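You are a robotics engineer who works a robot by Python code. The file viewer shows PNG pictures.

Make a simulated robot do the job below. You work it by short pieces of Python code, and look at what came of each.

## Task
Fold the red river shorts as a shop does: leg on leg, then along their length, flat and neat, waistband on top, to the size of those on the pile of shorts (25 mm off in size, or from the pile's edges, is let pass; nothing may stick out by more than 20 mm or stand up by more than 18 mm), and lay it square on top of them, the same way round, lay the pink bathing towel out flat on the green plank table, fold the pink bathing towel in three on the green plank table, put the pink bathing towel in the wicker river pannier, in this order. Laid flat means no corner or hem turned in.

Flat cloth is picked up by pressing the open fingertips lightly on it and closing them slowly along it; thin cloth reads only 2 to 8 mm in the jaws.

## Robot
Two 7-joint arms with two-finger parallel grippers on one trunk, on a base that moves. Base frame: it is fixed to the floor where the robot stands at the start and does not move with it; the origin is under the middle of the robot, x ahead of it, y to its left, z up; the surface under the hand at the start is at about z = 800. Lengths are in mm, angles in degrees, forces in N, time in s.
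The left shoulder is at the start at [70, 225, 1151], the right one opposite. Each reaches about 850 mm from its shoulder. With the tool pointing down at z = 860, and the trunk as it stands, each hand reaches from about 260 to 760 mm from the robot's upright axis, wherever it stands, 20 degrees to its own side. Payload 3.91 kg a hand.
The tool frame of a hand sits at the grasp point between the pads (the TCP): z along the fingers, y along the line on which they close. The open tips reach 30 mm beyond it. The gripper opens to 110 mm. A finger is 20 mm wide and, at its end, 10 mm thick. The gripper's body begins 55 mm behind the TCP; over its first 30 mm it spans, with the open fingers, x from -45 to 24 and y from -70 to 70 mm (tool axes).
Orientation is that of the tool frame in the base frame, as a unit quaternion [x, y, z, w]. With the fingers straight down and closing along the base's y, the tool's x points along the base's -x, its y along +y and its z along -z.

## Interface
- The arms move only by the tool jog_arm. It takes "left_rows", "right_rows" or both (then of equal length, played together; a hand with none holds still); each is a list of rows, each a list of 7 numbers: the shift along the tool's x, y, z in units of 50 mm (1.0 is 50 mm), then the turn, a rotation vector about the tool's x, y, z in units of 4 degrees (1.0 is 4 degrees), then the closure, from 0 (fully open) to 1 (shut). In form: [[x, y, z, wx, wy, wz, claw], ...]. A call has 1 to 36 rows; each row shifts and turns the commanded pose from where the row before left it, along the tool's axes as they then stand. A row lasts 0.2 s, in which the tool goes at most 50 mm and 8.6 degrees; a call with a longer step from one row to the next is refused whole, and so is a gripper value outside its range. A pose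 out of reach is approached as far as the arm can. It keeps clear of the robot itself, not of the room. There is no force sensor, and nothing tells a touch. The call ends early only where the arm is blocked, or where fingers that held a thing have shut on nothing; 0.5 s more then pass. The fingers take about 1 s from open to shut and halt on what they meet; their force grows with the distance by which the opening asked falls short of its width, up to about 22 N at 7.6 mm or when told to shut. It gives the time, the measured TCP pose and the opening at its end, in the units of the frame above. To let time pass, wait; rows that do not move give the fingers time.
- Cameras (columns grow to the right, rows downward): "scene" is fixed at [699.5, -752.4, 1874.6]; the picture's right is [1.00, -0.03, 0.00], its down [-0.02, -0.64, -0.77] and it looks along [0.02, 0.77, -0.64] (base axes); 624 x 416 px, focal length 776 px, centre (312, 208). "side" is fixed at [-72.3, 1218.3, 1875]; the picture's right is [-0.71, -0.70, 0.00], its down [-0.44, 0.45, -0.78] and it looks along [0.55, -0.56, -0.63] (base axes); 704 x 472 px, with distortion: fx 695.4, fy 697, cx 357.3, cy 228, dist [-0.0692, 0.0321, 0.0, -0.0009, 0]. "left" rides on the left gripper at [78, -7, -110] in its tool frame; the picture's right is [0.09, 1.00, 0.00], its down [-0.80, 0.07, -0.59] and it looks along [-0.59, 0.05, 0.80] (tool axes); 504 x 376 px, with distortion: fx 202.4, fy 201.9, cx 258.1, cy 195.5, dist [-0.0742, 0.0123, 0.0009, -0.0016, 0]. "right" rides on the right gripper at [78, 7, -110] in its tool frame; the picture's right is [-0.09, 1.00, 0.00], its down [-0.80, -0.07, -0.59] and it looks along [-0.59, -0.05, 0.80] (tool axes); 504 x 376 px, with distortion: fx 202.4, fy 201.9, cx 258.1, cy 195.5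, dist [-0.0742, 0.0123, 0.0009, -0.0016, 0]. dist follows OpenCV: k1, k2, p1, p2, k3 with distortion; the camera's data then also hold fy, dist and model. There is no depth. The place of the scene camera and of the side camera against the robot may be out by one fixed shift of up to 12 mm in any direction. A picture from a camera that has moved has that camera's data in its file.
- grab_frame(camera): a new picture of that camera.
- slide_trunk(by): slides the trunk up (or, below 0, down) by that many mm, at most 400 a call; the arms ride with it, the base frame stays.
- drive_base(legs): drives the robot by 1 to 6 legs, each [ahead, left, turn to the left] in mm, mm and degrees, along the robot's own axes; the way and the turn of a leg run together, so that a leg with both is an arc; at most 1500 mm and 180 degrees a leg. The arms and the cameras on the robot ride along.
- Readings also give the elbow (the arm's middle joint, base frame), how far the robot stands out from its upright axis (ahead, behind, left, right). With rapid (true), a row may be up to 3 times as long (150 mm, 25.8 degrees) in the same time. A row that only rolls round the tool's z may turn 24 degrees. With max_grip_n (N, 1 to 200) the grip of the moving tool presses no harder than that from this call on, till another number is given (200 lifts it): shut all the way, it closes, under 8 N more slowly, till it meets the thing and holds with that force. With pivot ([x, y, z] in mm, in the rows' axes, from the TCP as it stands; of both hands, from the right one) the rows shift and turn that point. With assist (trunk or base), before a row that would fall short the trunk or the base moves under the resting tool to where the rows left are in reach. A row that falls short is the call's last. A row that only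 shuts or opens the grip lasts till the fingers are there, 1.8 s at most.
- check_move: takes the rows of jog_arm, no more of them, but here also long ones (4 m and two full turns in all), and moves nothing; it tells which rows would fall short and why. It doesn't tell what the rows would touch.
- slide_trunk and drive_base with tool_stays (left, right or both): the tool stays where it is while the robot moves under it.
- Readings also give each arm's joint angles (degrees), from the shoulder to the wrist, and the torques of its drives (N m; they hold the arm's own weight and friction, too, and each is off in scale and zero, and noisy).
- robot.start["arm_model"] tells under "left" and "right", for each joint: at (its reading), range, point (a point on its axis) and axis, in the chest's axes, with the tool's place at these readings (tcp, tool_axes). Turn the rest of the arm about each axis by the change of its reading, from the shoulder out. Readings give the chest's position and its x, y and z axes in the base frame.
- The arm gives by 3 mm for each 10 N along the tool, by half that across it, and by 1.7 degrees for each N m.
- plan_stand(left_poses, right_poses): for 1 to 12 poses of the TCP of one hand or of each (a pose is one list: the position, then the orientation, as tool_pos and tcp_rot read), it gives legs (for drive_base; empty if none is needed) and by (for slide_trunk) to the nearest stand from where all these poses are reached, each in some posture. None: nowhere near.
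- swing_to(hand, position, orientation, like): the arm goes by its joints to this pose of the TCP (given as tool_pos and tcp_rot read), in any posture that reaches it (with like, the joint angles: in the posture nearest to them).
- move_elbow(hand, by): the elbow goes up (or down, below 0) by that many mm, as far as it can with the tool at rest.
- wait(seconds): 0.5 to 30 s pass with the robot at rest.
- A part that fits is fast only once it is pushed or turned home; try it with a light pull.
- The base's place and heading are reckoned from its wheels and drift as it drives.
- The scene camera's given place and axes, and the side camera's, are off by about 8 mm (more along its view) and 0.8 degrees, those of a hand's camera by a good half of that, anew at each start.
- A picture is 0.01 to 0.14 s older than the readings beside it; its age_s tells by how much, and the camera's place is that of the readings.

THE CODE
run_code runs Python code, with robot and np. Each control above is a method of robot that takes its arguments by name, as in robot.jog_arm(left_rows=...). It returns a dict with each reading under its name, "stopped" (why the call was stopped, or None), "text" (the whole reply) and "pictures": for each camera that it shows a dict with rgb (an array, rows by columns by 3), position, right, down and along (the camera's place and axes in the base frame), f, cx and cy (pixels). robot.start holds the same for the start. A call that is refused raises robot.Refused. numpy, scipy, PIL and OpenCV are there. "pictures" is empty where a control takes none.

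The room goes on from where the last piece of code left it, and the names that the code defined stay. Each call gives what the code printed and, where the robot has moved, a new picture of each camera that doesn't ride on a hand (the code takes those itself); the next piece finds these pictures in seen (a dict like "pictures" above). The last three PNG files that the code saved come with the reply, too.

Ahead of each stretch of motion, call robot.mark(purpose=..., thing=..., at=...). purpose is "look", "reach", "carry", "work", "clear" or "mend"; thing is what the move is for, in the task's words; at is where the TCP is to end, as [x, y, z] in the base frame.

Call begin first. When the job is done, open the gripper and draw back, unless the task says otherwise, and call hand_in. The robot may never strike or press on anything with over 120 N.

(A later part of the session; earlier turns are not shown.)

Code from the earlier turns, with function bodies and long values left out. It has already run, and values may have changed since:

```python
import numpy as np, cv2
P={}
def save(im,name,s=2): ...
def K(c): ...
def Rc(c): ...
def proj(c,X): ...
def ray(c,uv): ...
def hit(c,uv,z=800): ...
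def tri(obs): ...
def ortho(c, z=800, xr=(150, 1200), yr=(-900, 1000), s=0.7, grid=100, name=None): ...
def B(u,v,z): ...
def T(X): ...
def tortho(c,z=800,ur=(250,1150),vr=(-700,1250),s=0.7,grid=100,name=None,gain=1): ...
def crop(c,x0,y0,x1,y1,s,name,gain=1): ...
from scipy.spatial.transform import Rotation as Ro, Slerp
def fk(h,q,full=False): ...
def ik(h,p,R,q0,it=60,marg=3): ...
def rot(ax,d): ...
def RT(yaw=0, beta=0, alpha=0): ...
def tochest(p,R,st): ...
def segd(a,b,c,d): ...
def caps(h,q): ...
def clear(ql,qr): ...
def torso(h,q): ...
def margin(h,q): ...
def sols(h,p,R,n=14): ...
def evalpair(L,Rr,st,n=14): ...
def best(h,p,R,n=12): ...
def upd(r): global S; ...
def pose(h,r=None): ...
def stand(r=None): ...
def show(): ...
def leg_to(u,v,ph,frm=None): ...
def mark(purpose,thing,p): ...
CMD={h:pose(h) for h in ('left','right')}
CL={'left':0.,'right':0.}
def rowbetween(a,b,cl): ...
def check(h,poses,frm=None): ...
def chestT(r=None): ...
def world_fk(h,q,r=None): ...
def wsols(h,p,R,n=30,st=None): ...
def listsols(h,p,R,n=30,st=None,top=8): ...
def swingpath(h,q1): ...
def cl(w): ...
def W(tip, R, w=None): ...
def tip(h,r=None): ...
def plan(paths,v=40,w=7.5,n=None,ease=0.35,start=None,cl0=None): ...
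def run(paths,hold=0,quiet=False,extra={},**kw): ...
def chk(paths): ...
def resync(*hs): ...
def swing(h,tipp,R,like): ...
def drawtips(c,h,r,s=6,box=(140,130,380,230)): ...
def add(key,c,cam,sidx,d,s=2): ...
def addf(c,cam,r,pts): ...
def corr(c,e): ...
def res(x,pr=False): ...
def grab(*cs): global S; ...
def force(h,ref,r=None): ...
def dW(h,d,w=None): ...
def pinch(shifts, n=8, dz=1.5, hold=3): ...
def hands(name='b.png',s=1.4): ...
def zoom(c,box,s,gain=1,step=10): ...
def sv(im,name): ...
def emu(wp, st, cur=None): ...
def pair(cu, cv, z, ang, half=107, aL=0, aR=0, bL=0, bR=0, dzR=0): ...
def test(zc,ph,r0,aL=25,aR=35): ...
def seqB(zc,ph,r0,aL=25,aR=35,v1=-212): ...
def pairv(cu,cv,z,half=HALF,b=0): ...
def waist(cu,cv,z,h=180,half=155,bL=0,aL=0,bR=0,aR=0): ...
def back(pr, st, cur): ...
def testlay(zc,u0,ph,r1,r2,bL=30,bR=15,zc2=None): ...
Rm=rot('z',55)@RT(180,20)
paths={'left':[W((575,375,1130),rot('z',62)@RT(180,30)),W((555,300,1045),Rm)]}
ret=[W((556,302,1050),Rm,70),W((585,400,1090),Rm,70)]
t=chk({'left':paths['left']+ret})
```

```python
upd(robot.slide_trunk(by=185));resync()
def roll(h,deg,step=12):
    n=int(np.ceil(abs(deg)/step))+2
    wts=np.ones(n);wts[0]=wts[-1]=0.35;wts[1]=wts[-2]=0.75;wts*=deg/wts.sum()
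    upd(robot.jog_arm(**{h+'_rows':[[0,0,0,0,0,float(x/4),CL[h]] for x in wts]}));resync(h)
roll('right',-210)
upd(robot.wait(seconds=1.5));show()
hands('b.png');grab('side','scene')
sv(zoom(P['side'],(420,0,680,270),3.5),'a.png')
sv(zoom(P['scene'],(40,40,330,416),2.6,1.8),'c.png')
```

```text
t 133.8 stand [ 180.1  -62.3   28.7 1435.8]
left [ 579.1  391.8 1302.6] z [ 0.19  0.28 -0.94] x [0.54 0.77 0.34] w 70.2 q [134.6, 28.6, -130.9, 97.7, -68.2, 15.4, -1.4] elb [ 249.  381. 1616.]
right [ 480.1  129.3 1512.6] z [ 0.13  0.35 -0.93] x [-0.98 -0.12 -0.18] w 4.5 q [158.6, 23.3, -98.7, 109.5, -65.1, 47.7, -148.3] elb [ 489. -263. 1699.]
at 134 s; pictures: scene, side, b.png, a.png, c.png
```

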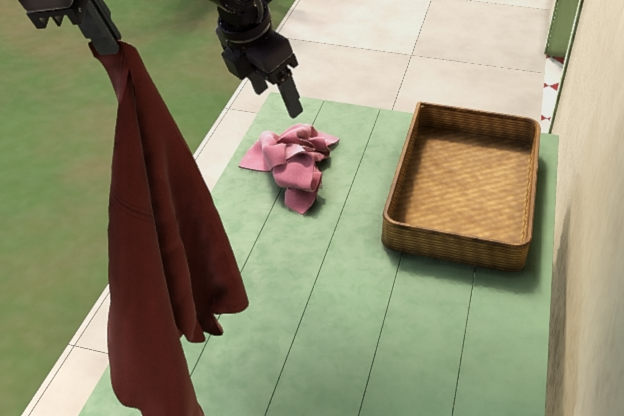

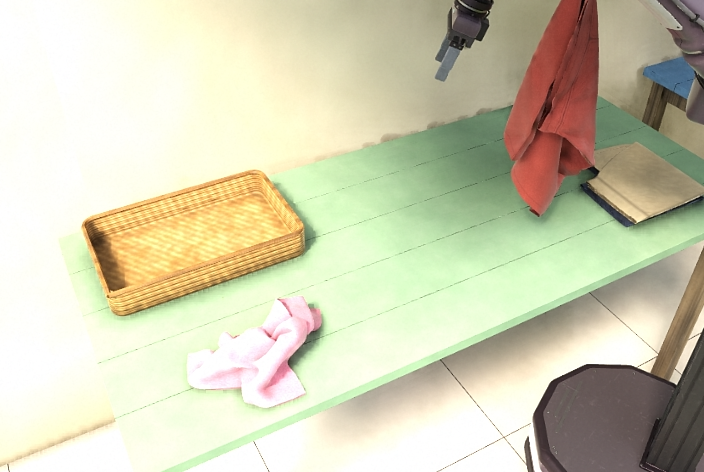

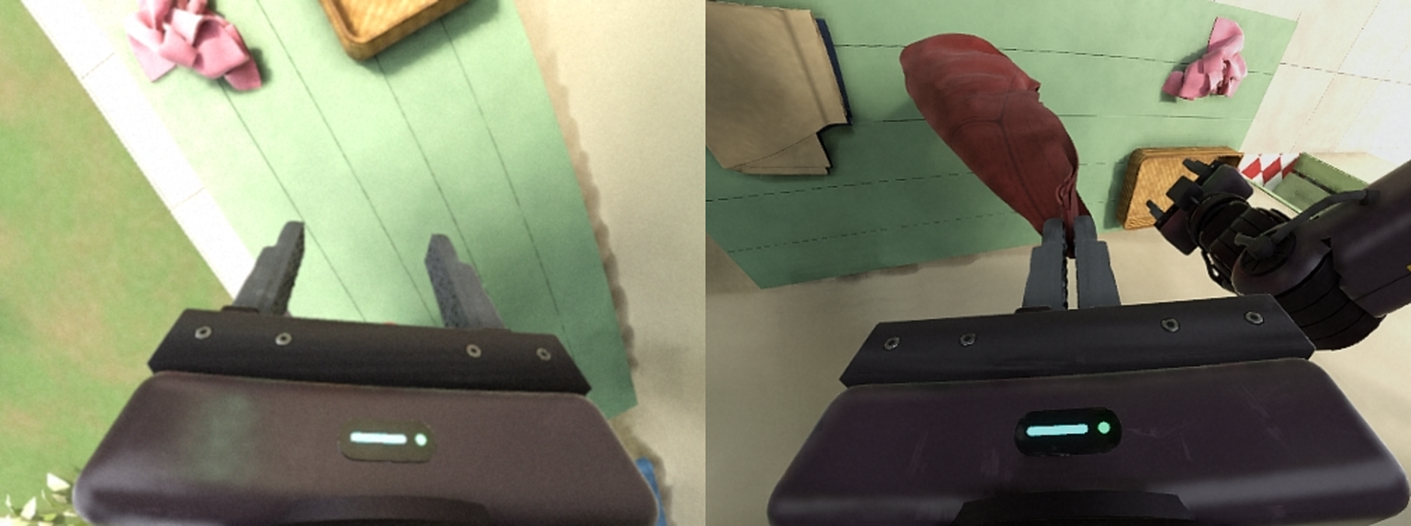

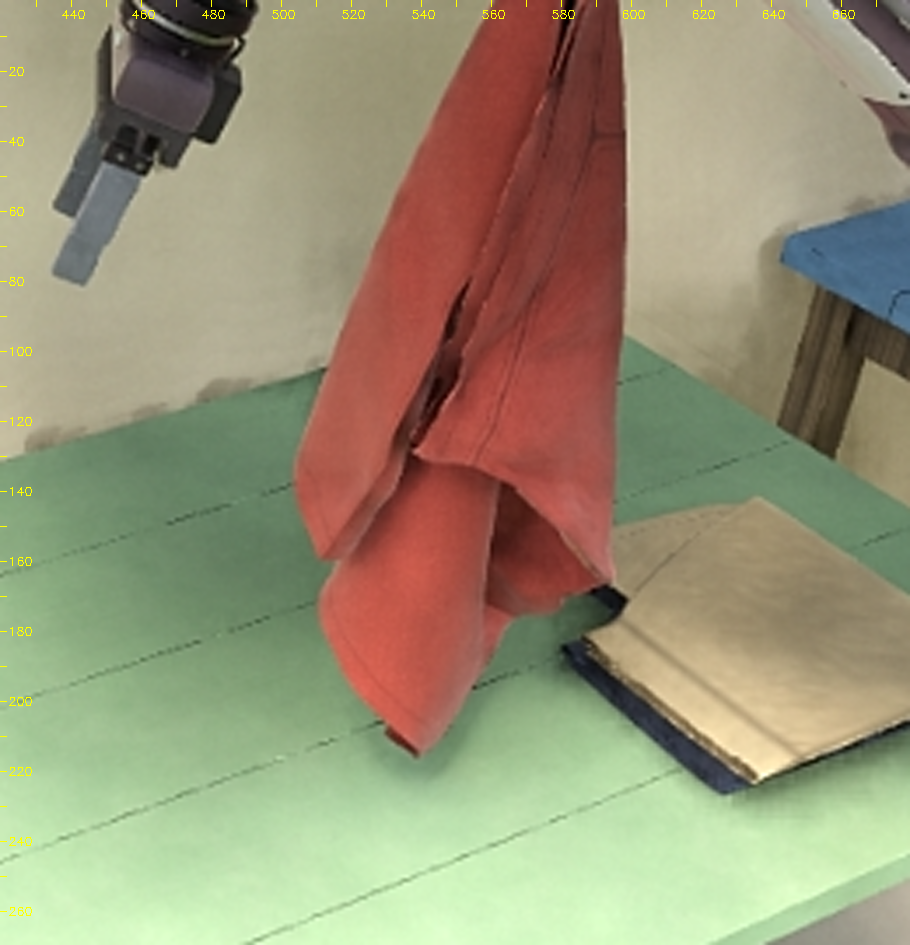

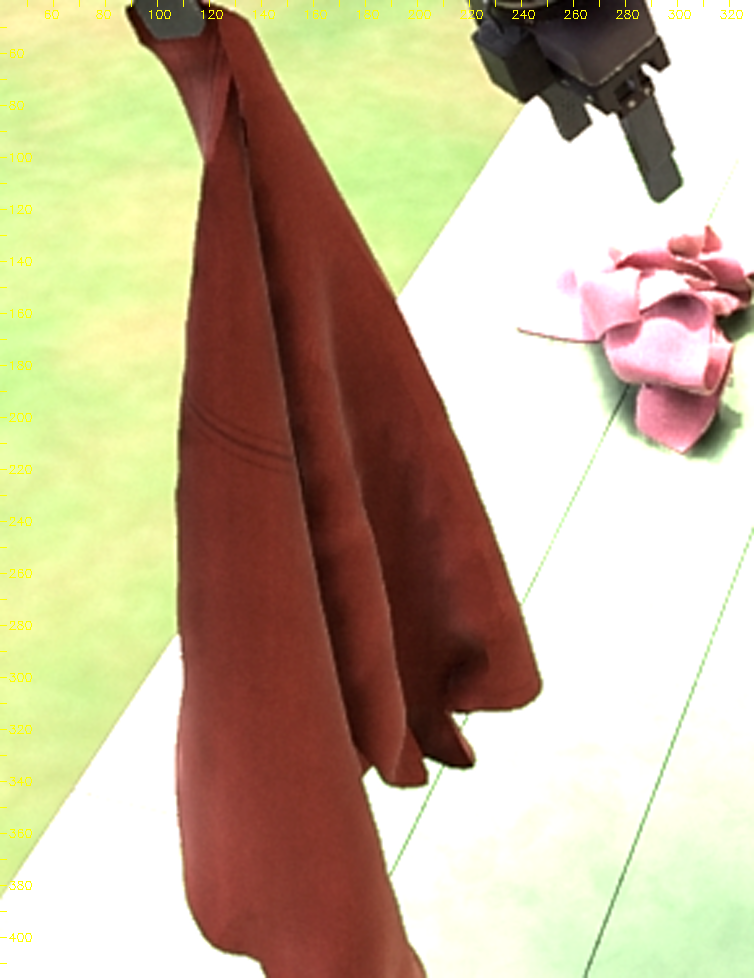

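```python
sv(zoom(P['right'],(130,15,290,175),6,1.9),'a.png')
sv(zoom(P['side'],(495,70,605,190),8,1.1),'b.png')
for z in (1090,1110,1130,1150):
    X=hit(P['side'],(537.5,129),z);X2=hit(P['side'],(555,132),z);print(np.round(T(X)),np.round(proj(P['right'],X),1),np.round(T(X2)),np.round(proj(P['right'],X2),1))
```

```text
[ 544.  147. 1090.] [200.4  88.5] [ 516.  121. 1090.] [187.1  75.8]
[ 520.  172. 1110.] [212.2  79.4] [ 492.  147. 1110.] [199.3  65.8]
[ 495.  198. 1130.] [225.3  69.4] [ 469.  173. 1130.] [212.8  54.9]
[ 471.  223. 1150.] [239.8  58.5] [ 445.  199. 1150.] [227.9  42.9]
at 134 s; pictures: a.png, b.png
```

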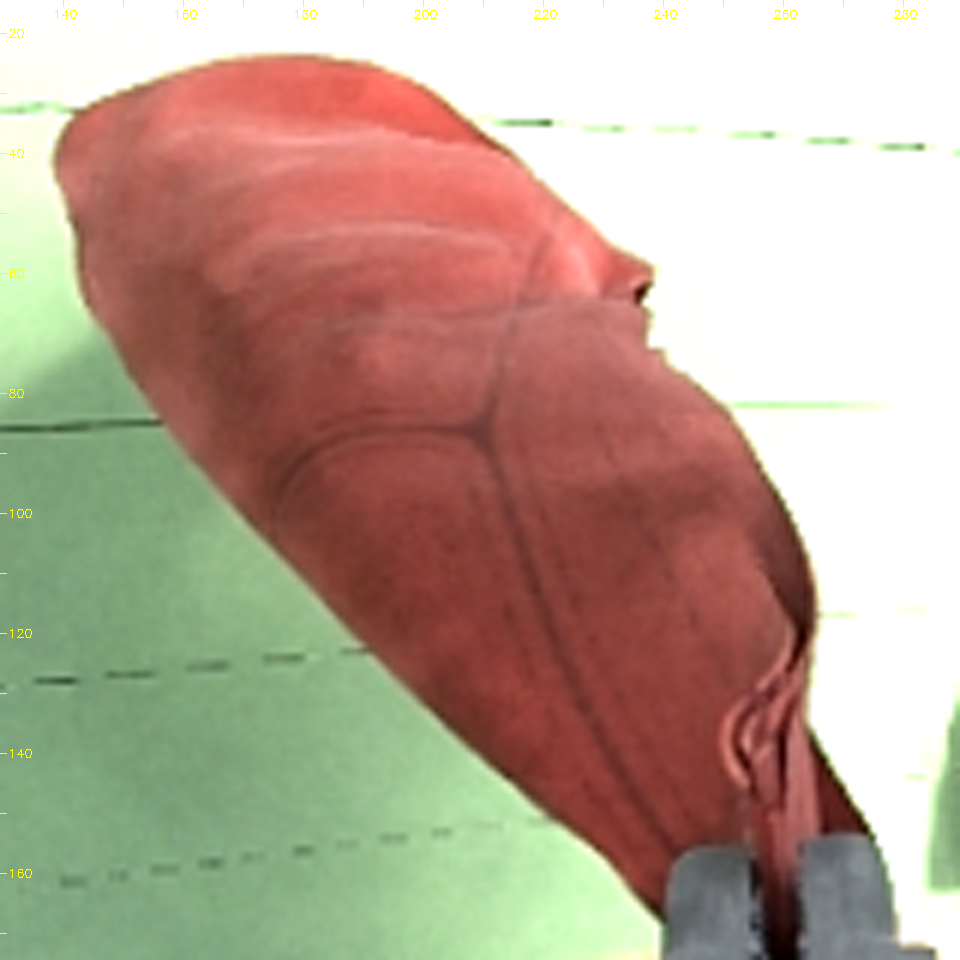

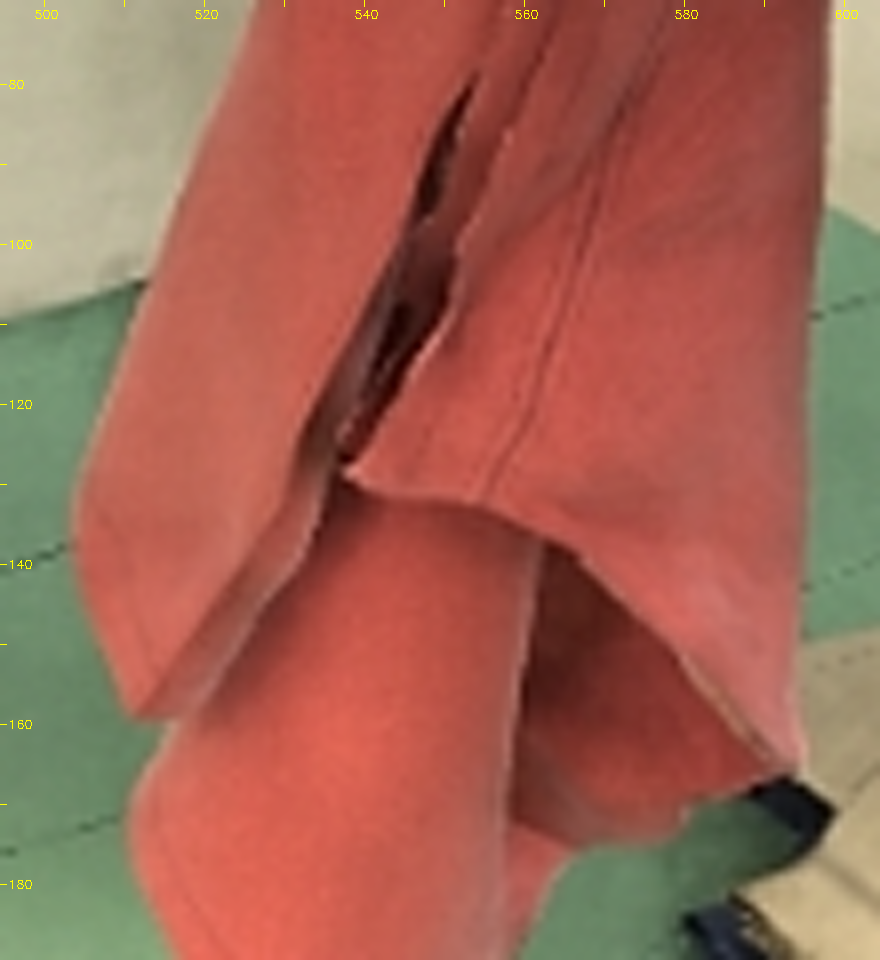

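```python
resync()
Rg=rot('z',69)@RT(180,-50)
tg=np.array([465,196,1158.])
pre=tg-75*Rg[:,2]
print(np.round(Rg,2),pre)
paths={'left':[W((540,345,1245),rot('z',63)@RT(180,-15),50),W(pre,Rg,40)]}
t=chk({'left':paths['left']+[W(tg,Rg)]})
if 'every row' in t:
    mark('mend','red river shorts',tg-30*Rg[:,2])
    run(paths,v=30)
    hands('b.png');grab('side','scene')
    sv(zoom(P['side'],(460,40,640,220),5),'a.png')
    im=P['left']['rgb'].copy()
    for p in [(473,221,1148),(459,184,1138)]:
        uv=proj(P['left'],B(*p));cv2.circle(im,(int(uv[0]),int(uv[1])),2,(0,255,255),-1)
    sv(zoom({'rgb':im},(130,40,390,240),4,1.2),'c.png')
```

```text
[[ 0.23  0.93 -0.27]
 [ 0.6  -0.36 -0.72]
 [-0.77  0.   -0.64]] [ 485.58943323  249.63730734 1206.20907073]
every row is in reach
left rows 12 tip [ 485.1  250.3 1206.5] err [-0.4  0.6  0.3] ang 0.29 w 39.4 q [110.8, 35.7, -125.0, 86.5, -69.3, 67.8, -1.4] tq [18.21, -1.61, 6.46, -1.66, -0.08, 0.69, -0.04]
at 141 s; pictures: scene, side, b.png, a.png, c.png
```

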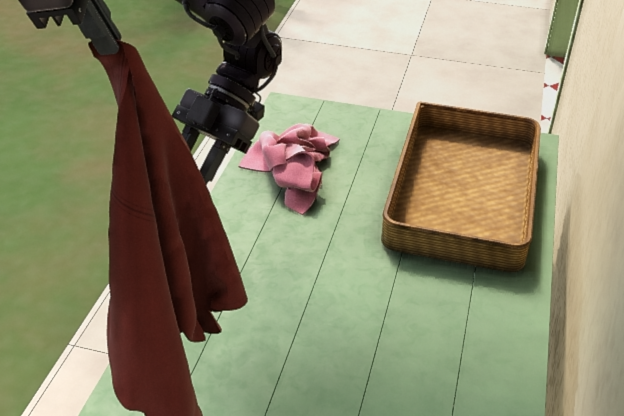

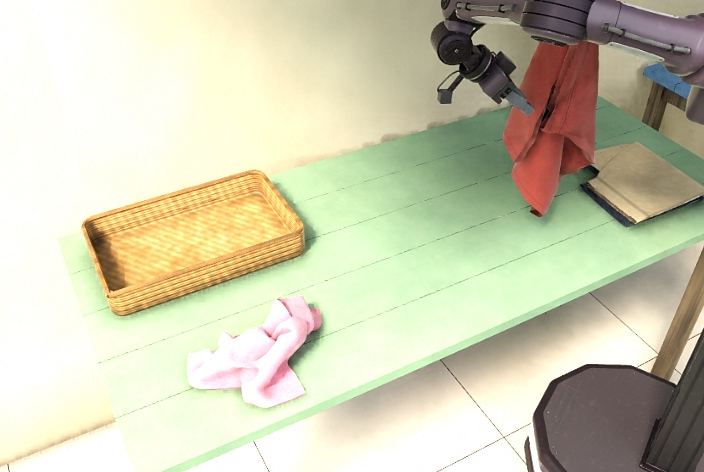

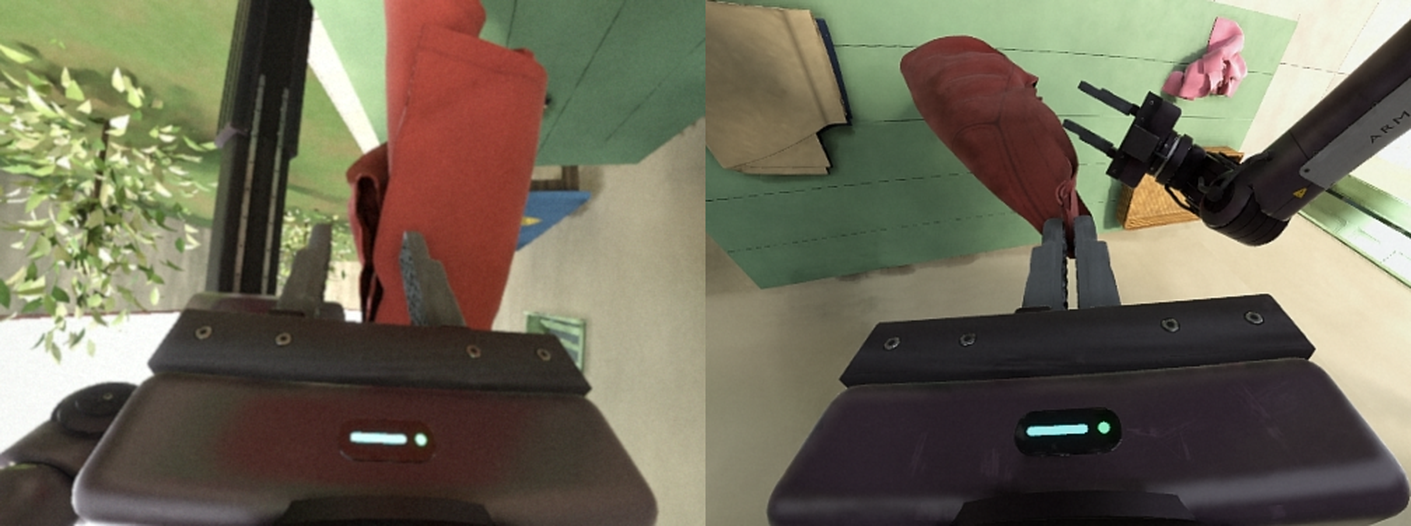

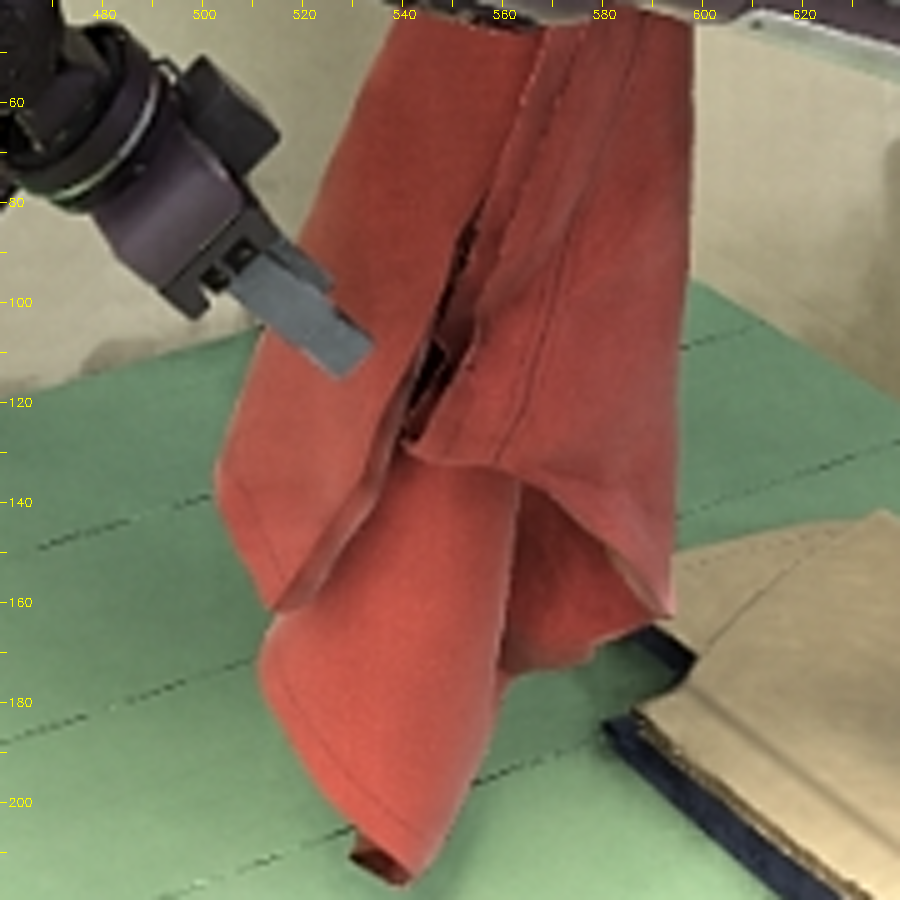

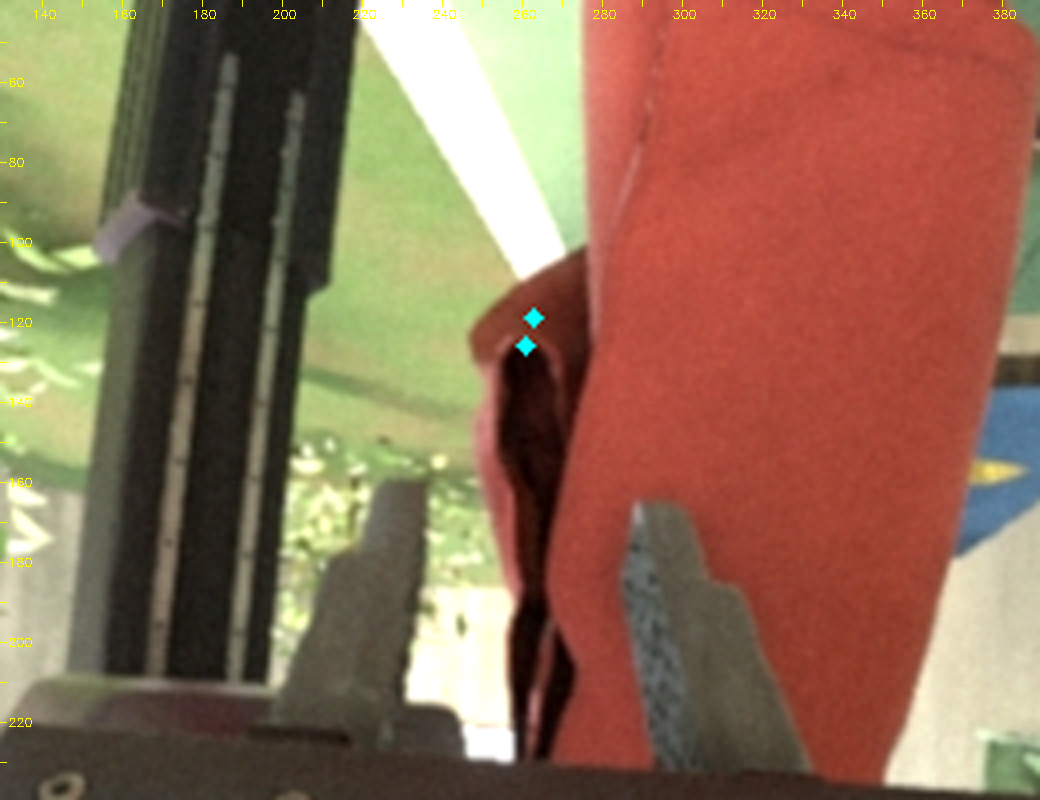

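```python
pL,RL=pose('left');tpL=tip('left')
def tool(X): return np.round(RL.T@(T(X)-tpL),1)
X,e=tri([(P['left'],(261,123)),(P['side'],(540,128.5))]);print('corner',np.round(T(X)),e,tool(X))
def poly_tri(c1,pts1,c2,poly2):
    poly2=np.array(poly2,float);dense=np.vstack([a+(b-a)*np.linspace(0,1,30)[:,None] for a,b in zip(poly2[:-1],poly2[1:])])
    for p in pts1:
        bs=min(((tri([(c1,p),(c2,q)])) for q in dense),key=lambda r:r[1][0])
        print(p,np.round(T(bs[0])),bs[1],tool(bs[0]))
print('L edge');poly_tri(P['left'],[(288,85),(279,120),(271,155),(267,185)],P['side'],[(513,161),(531,137),(535,124),(546,100),(552,82)])
print('front ply');poly_tri(P['left'],[(255,130),(255,150),(258,170),(260,190)],P['side'],[(540,128),(548,121),(555,108),(556,97),(562,80)])
```

```text
corner [ 470.  218. 1150.] [0.3, 0.3] [20.1 -2.6 63.9]
L edge
(288, 85) [ 495.  217. 1111.] [0.4, 0.4] [55.5 20.6 82.8]
(279, 120) [ 488.  216. 1147.] [0.1, 0.1] [25.7 14.3 61.7]
(271, 155) [ 481.  214. 1181.] [0.2, 0.2] [-3.5  9.2 43.4]
(267, 185) [ 477.  208. 1210.] [0.3, 0.3] [-29.7   7.9  29.7]
front ply
(255, 130) [ 465.  220. 1158.] [0.0, 0.0] [14.4 -8.1 58.7]
(255, 150) [ 461.  206. 1174.] [0.1, 0.1] [-6.7 -6.4 59.2]
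(258, 170) [ 463.  195. 1193.] [0.1, 0.1] [-27.5  -1.3  54.3]
(260, 190) [ 466.  194. 1214.] [0.1, 0.1] [-44.3   2.5  40.9]
at 141 s; pictures: none, as the robot has not moved
```

```python
resync('left')
def TL(d,w=None): return W(tpL+RL@np.array(d,float),RL,w)
run({'left':[TL((-5,-20,18)),TL((-8,-22,51)),TL((-8,-9,54)),TL((-8,-8,88))]},v=12,hold=1)
grab('left');a=zoom(P['left'],(170,90,350,240),4,1.2)
pinch({'left':RL@np.array([0,4,0.])},n=5,dz=0)
grab('left','side');sv(np.hstack([a,zoom(P['left'],(170,90,350,240),4,1.2)]),'a.png')
sv(zoom(P['side'],(460,40,640,220),5),'c.png')
```

```text
left rows 12 tip [ 451.9  184.5 1155.3] err [ 0.4 -1.  -0.7] ang 0.18 w 39.4 q [99.8, 42.4, -115.4, 100.6, -60.4, 52.9, 12.6] tq [15.88, -0.15, 7.75, 0.62, 0.37, 0.61, 0.01]
left tip [ 455.   183.2 1155.4] err [-0.1 -0.9 -0.6] w 1.9
at 156 s; pictures: scene, side, a.png, c.png
```

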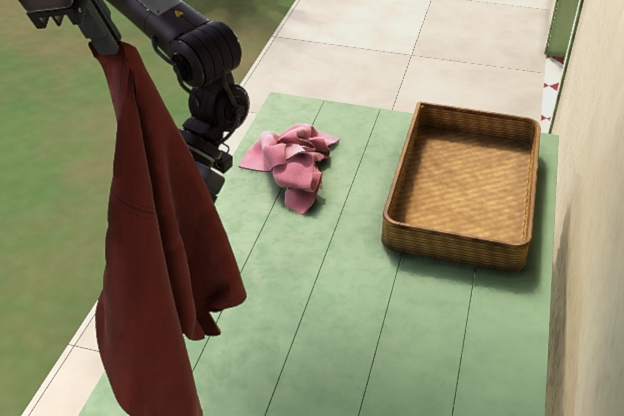

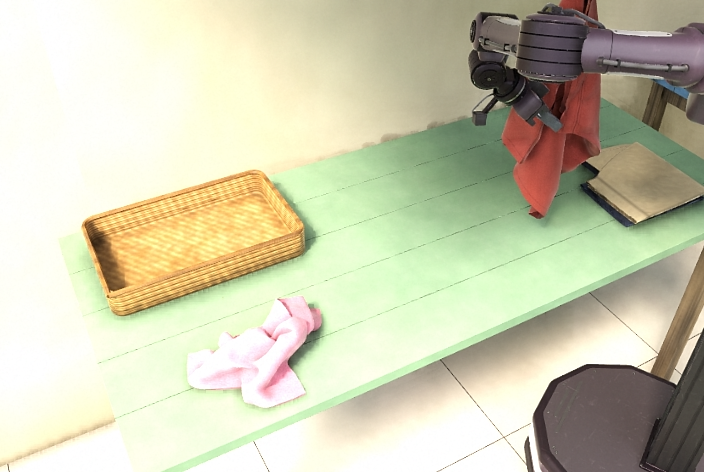

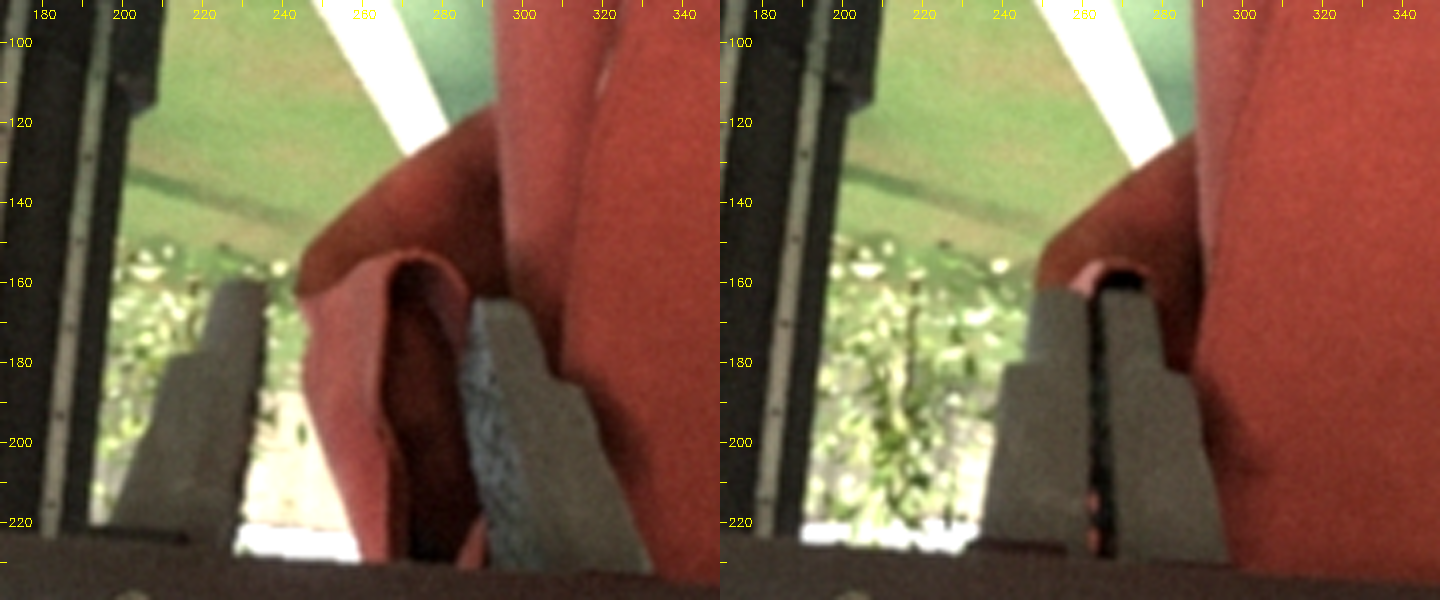

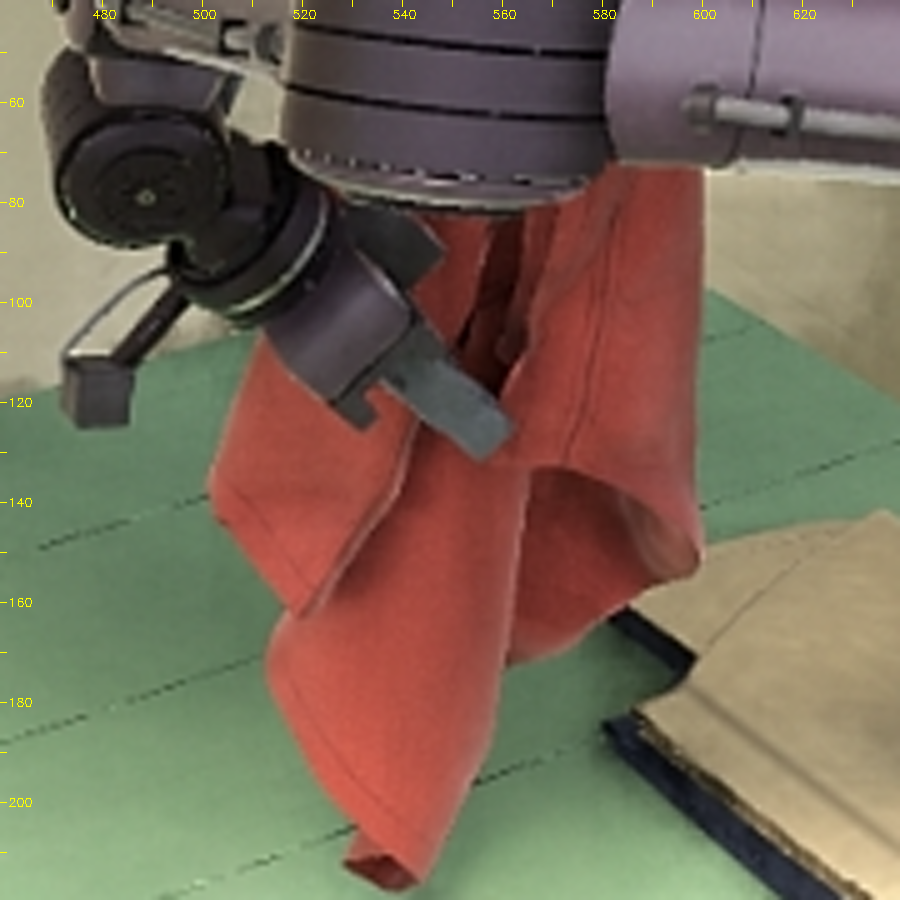

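```python
run({'left':[W((480,250,1175),rot('z',69)@RT(180,-38)),W((510,320,1235),rot('z',69)@RT(180,-20))]},v=18)
grab('left','side','right','scene');sv(np.hstack([zoom(P['left'],(170,90,350,240),4,1.2),zoom(P['right'],(220,40,400,190),4,1.6)]),'a.png')
sv(zoom(P['side'],(440,0,620,180),5),'c.png')
sv(zoom(P['scene'],(130,60,290,220),6,1.8),'b.png')
```

```text
left rows 12 tip [ 510.2  319.3 1234.1] err [ 0.4 -0.8 -0.9] ang 0.38 w 1.9 q [123.1, 36.2, -124.0, 91.9, -75.5, 45.5, 1.7] tq [16.84, -1.94, 7.01, -2.71, 0.01, 0.34, 0.0]
at 161 s; pictures: scene, side, a.png, c.png, b.png
```

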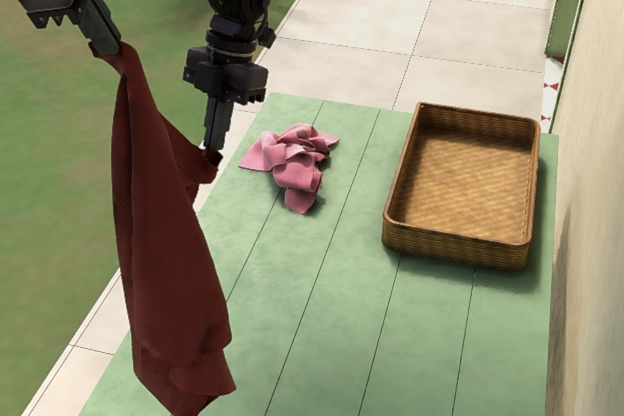

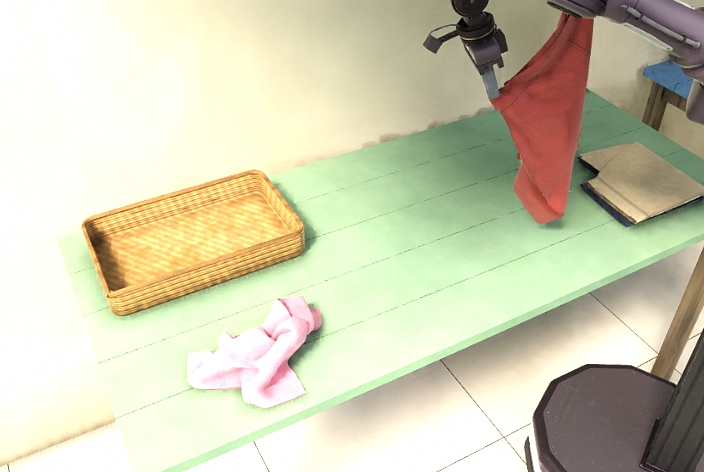

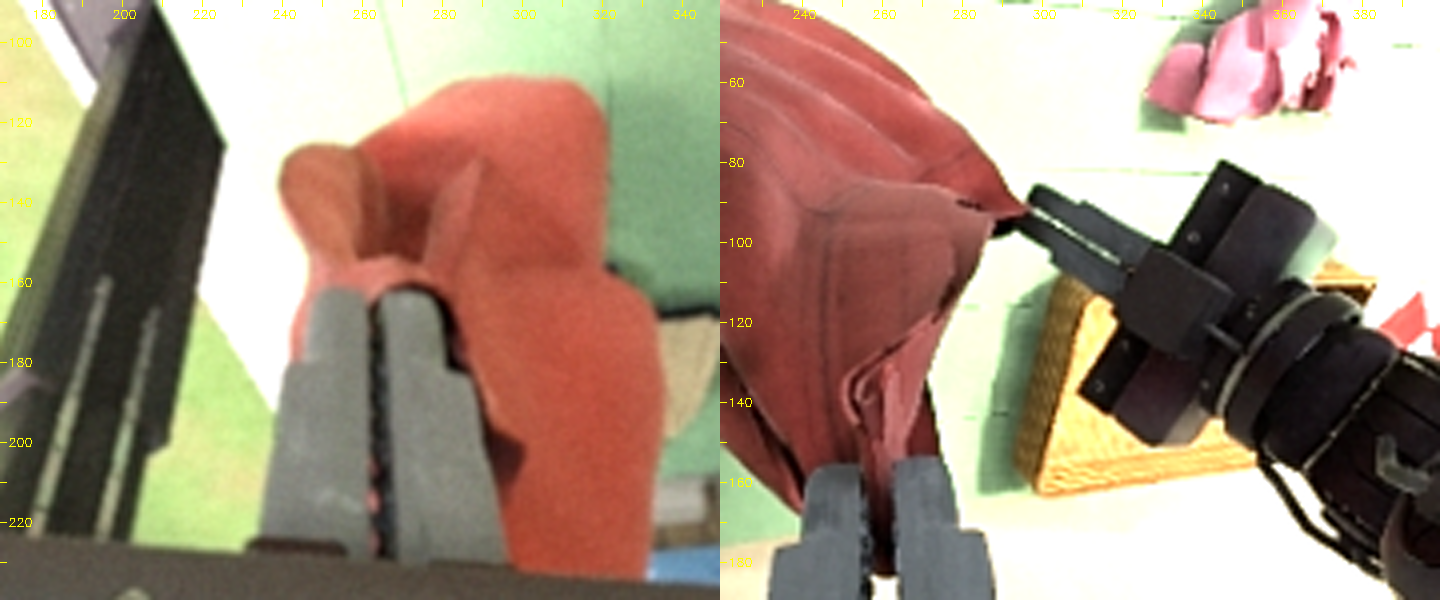

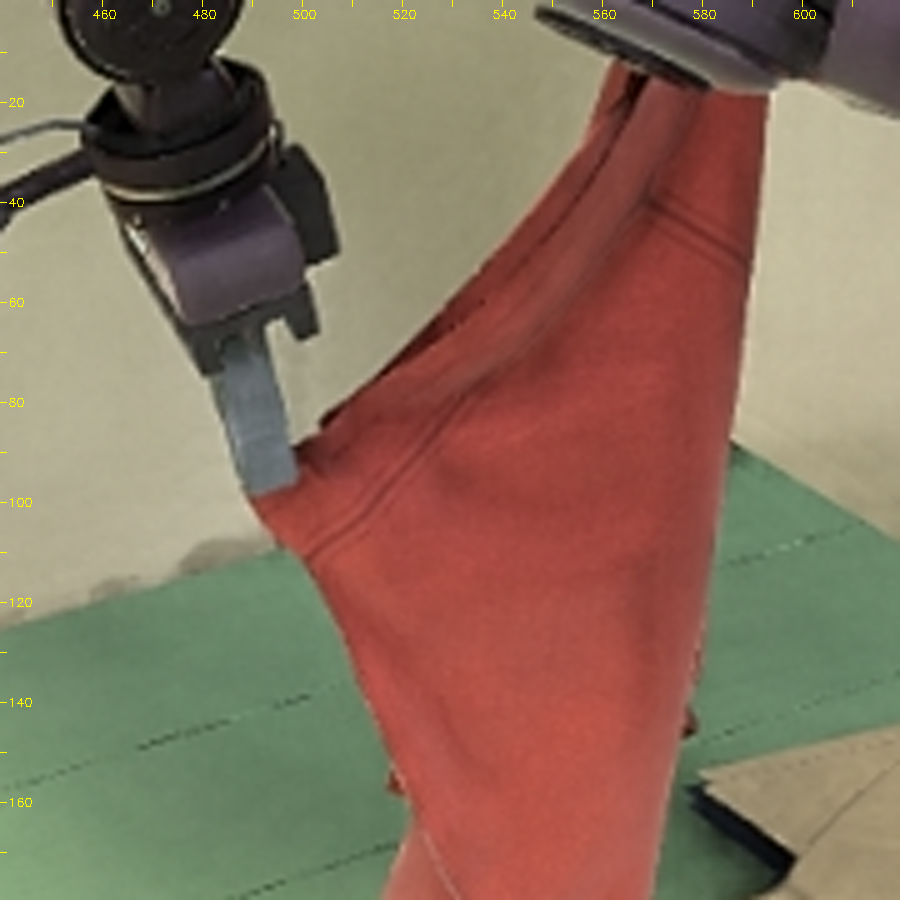

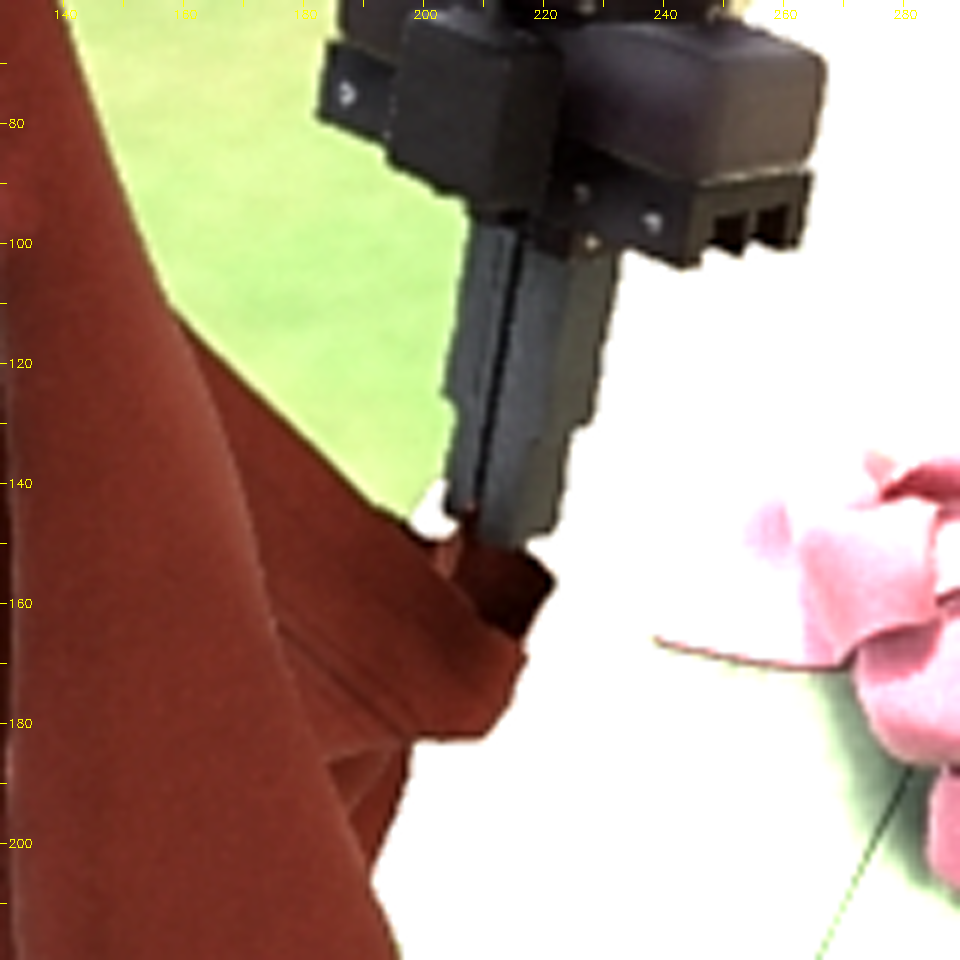

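```python
resync()
A=stand();Bs=(170,730,-40,A[3]);HW=161
hi=back(waist(625,520,1305,half=HW,bL=35,bR=15),Bs,A)
pR,RR=CMD['right'];tR=tip('right')
rp=[W(tR+(0,0,-55),RR@rot('z',70)),W(tR+(0,0,-120),RR@rot('z',140)),hi[1]]
lp=[W((535,365,1250),rot('z',69)@RT(180,-2)),W((570,410,1280),rot('z',69)@RT(180,17)),hi[0]]
print(np.round(hi[0][0]+30*hi[0][1][:,2]),np.round(hi[1][0]+30*hi[1][1][:,2]),[round(np.linalg.norm(a[0]+30*a[1][:,2]-b[0]-30*b[1][:,2])) for a,b in zip(lp,rp)], np.degrees(Ro.from_matrix(rp[1][1].T@rp[2][1]).as_rotvec()))
B2=(170,730,-40,1251)
later=[back(waist(625,380,1050,half=HW,bL=30,bR=10),Bs,A),back(waist(625,380,820,half=HW,bL=30,bR=0),B2,A)]
t=chk({'left':lp+[x[0] for x in later],'right':rp+[x[1] for x in later]})
if 'every row' in t:
    run({'left':lp,'right':rp},v=25,w=8.3)
    hands('b.png')
```

```text
[ 600.  435. 1305.] [ 483.  135. 1305.] [292, 296, 322] [-6.28915779 -4.26678952 69.89375692]
every row is in reach
left rows 28 tip [ 599.   435.  1304.7] err [-0.5 -0.2 -0.3] ang 0.14 w 1.9 q [134.4, 22.8, -130.5, 95.4, -75.4, 4.1, 13.0] tq [17.28, 0.07, 5.79, -4.51, -0.32, -0.75, 0.05]
right rows 28 tip [ 483.6  134.3 1304.6] err [ 0.9 -0.9 -0.4] ang 0.37 w 4.2 q [128.0, 20.8, -92.3, 123.1, -72.1, 21.7, 67.7] tq [11.89, 3.48, 6.57, -4.66, 0.15, -0.32, -0.02]
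at 170 s; pictures: scene, side, b.png
```

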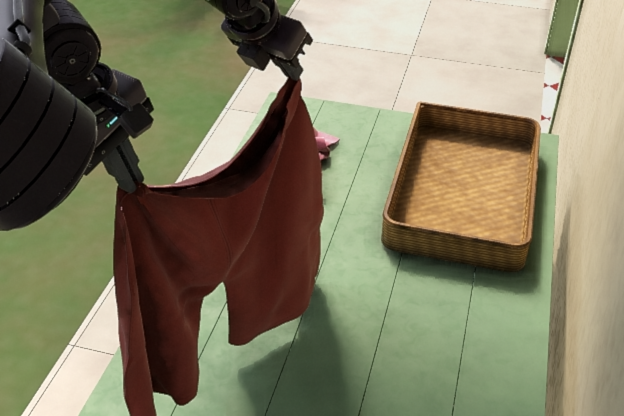

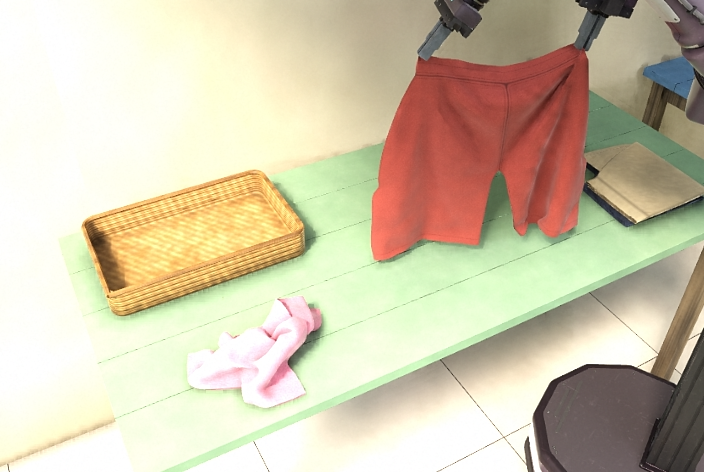

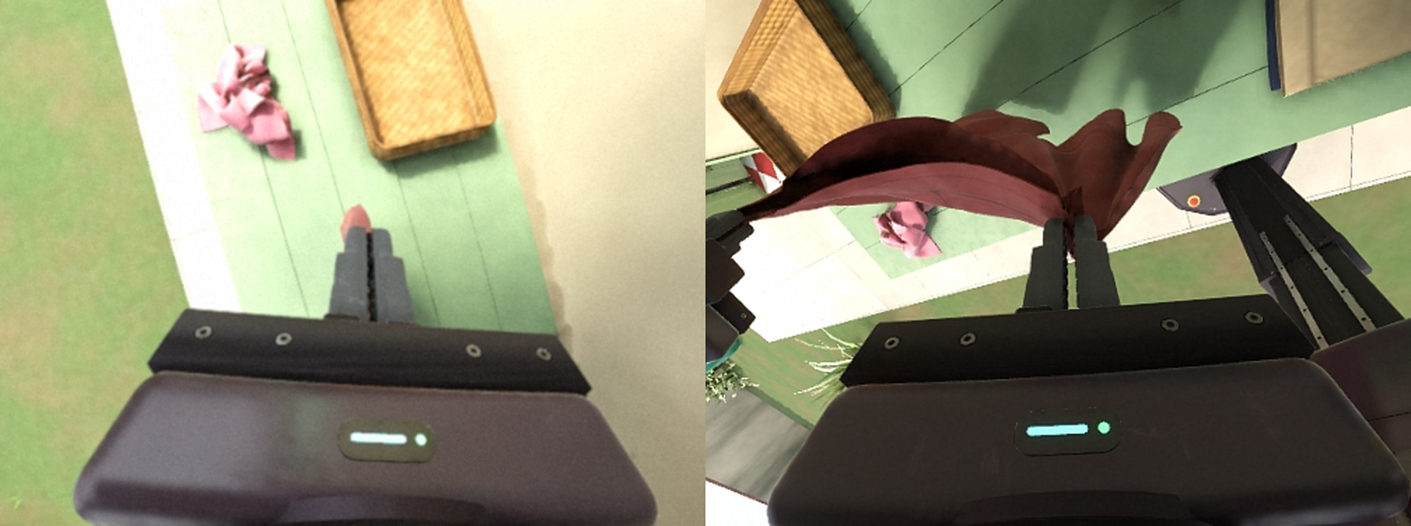

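```python
lg=leg_to(170,730,-40);print(lg)
upd(robot.drive_base(legs=[lg]));upd(robot.wait(seconds=1.0));resync();show()
hands('b.png')
```

```text
[-93.6051447567117, 836.7298180024504, -68.7]
t 179.9 stand [ 168.6  743.4  -40.2 1435.9]
left [ 768.5  530.3 1329.7] z [ 0.57  0.   -0.82] x [0.82 0.   0.57] w 1.9 q [134.4, 22.9, -130.5, 95.5, -75.5, 4.1, 13.0] elb [ 596.  809. 1624.]
right [ 455.7  527.4 1333.7] z [ 0.26 -0.   -0.97] x [ 0.01 -1.    0.  ] w 4.0 q [128.0, 20.8, -92.3, 123.1, -72.1, 21.7, 67.7] elb [ 195.  309. 1613.]
at 180 s; pictures: scene, side, b.png
```

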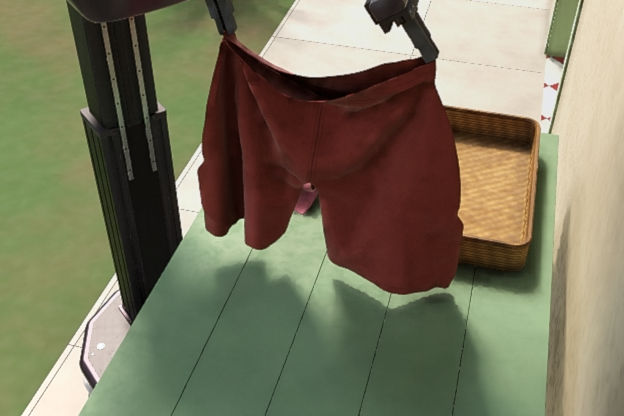

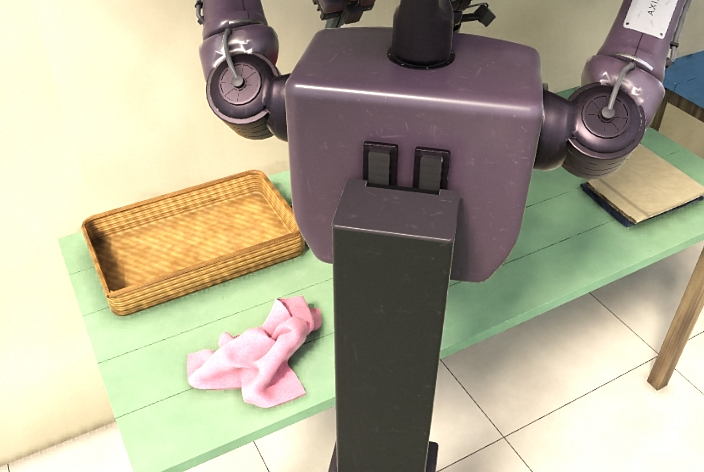

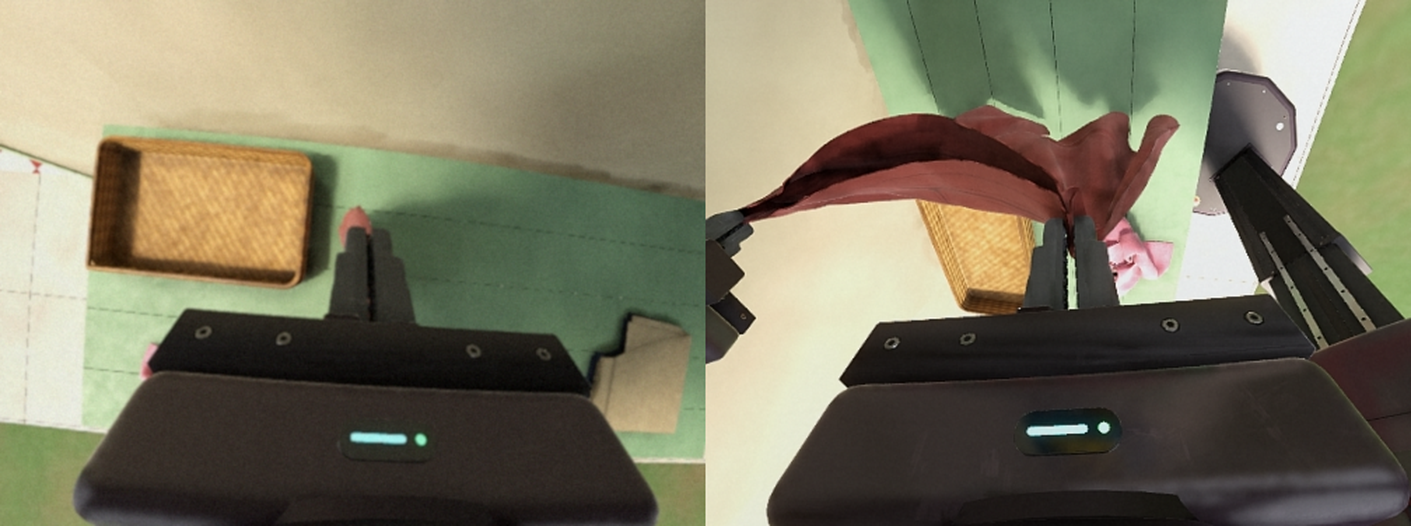

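```python
HW=173
ws=[waist(618,522,1290,half=171,bL=35,bR=13),waist(618,455,1200,half=HW,bL=33,bR=12),waist(618,393,1085,half=HW,bL=30,bR=10)]
paths={'left':[w[0] for w in ws],'right':[w[1] for w in ws]}
t=chk(paths)
if 'every row' in t:
    run(paths,v=22)
    hands('b.png')
```

```text
every row is in reach
left rows 15 tip [ 789.7  391.  1085.3] err [-1.3 -2.   0.3] ang 0.19 w 1.9 q [93.0, -0.4, -123.0, 46.6, -67.5, -5.7, 1.2] tq [22.69, 0.37, 3.47, -3.83, -0.12, -0.87, -0.01]
right rows 15 tip [ 443.4  391.8 1085.7] err [-1.7 -1.3  0.7] ang 0.38 w 4.0 q [106.7, 32.7, -121.4, 116.6, -56.2, -3.7, 40.2] tq [14.4, 0.31, 6.99, -0.93, -0.09, 0.07, -0.04]
at 186 s; pictures: scene, side, b.png
```

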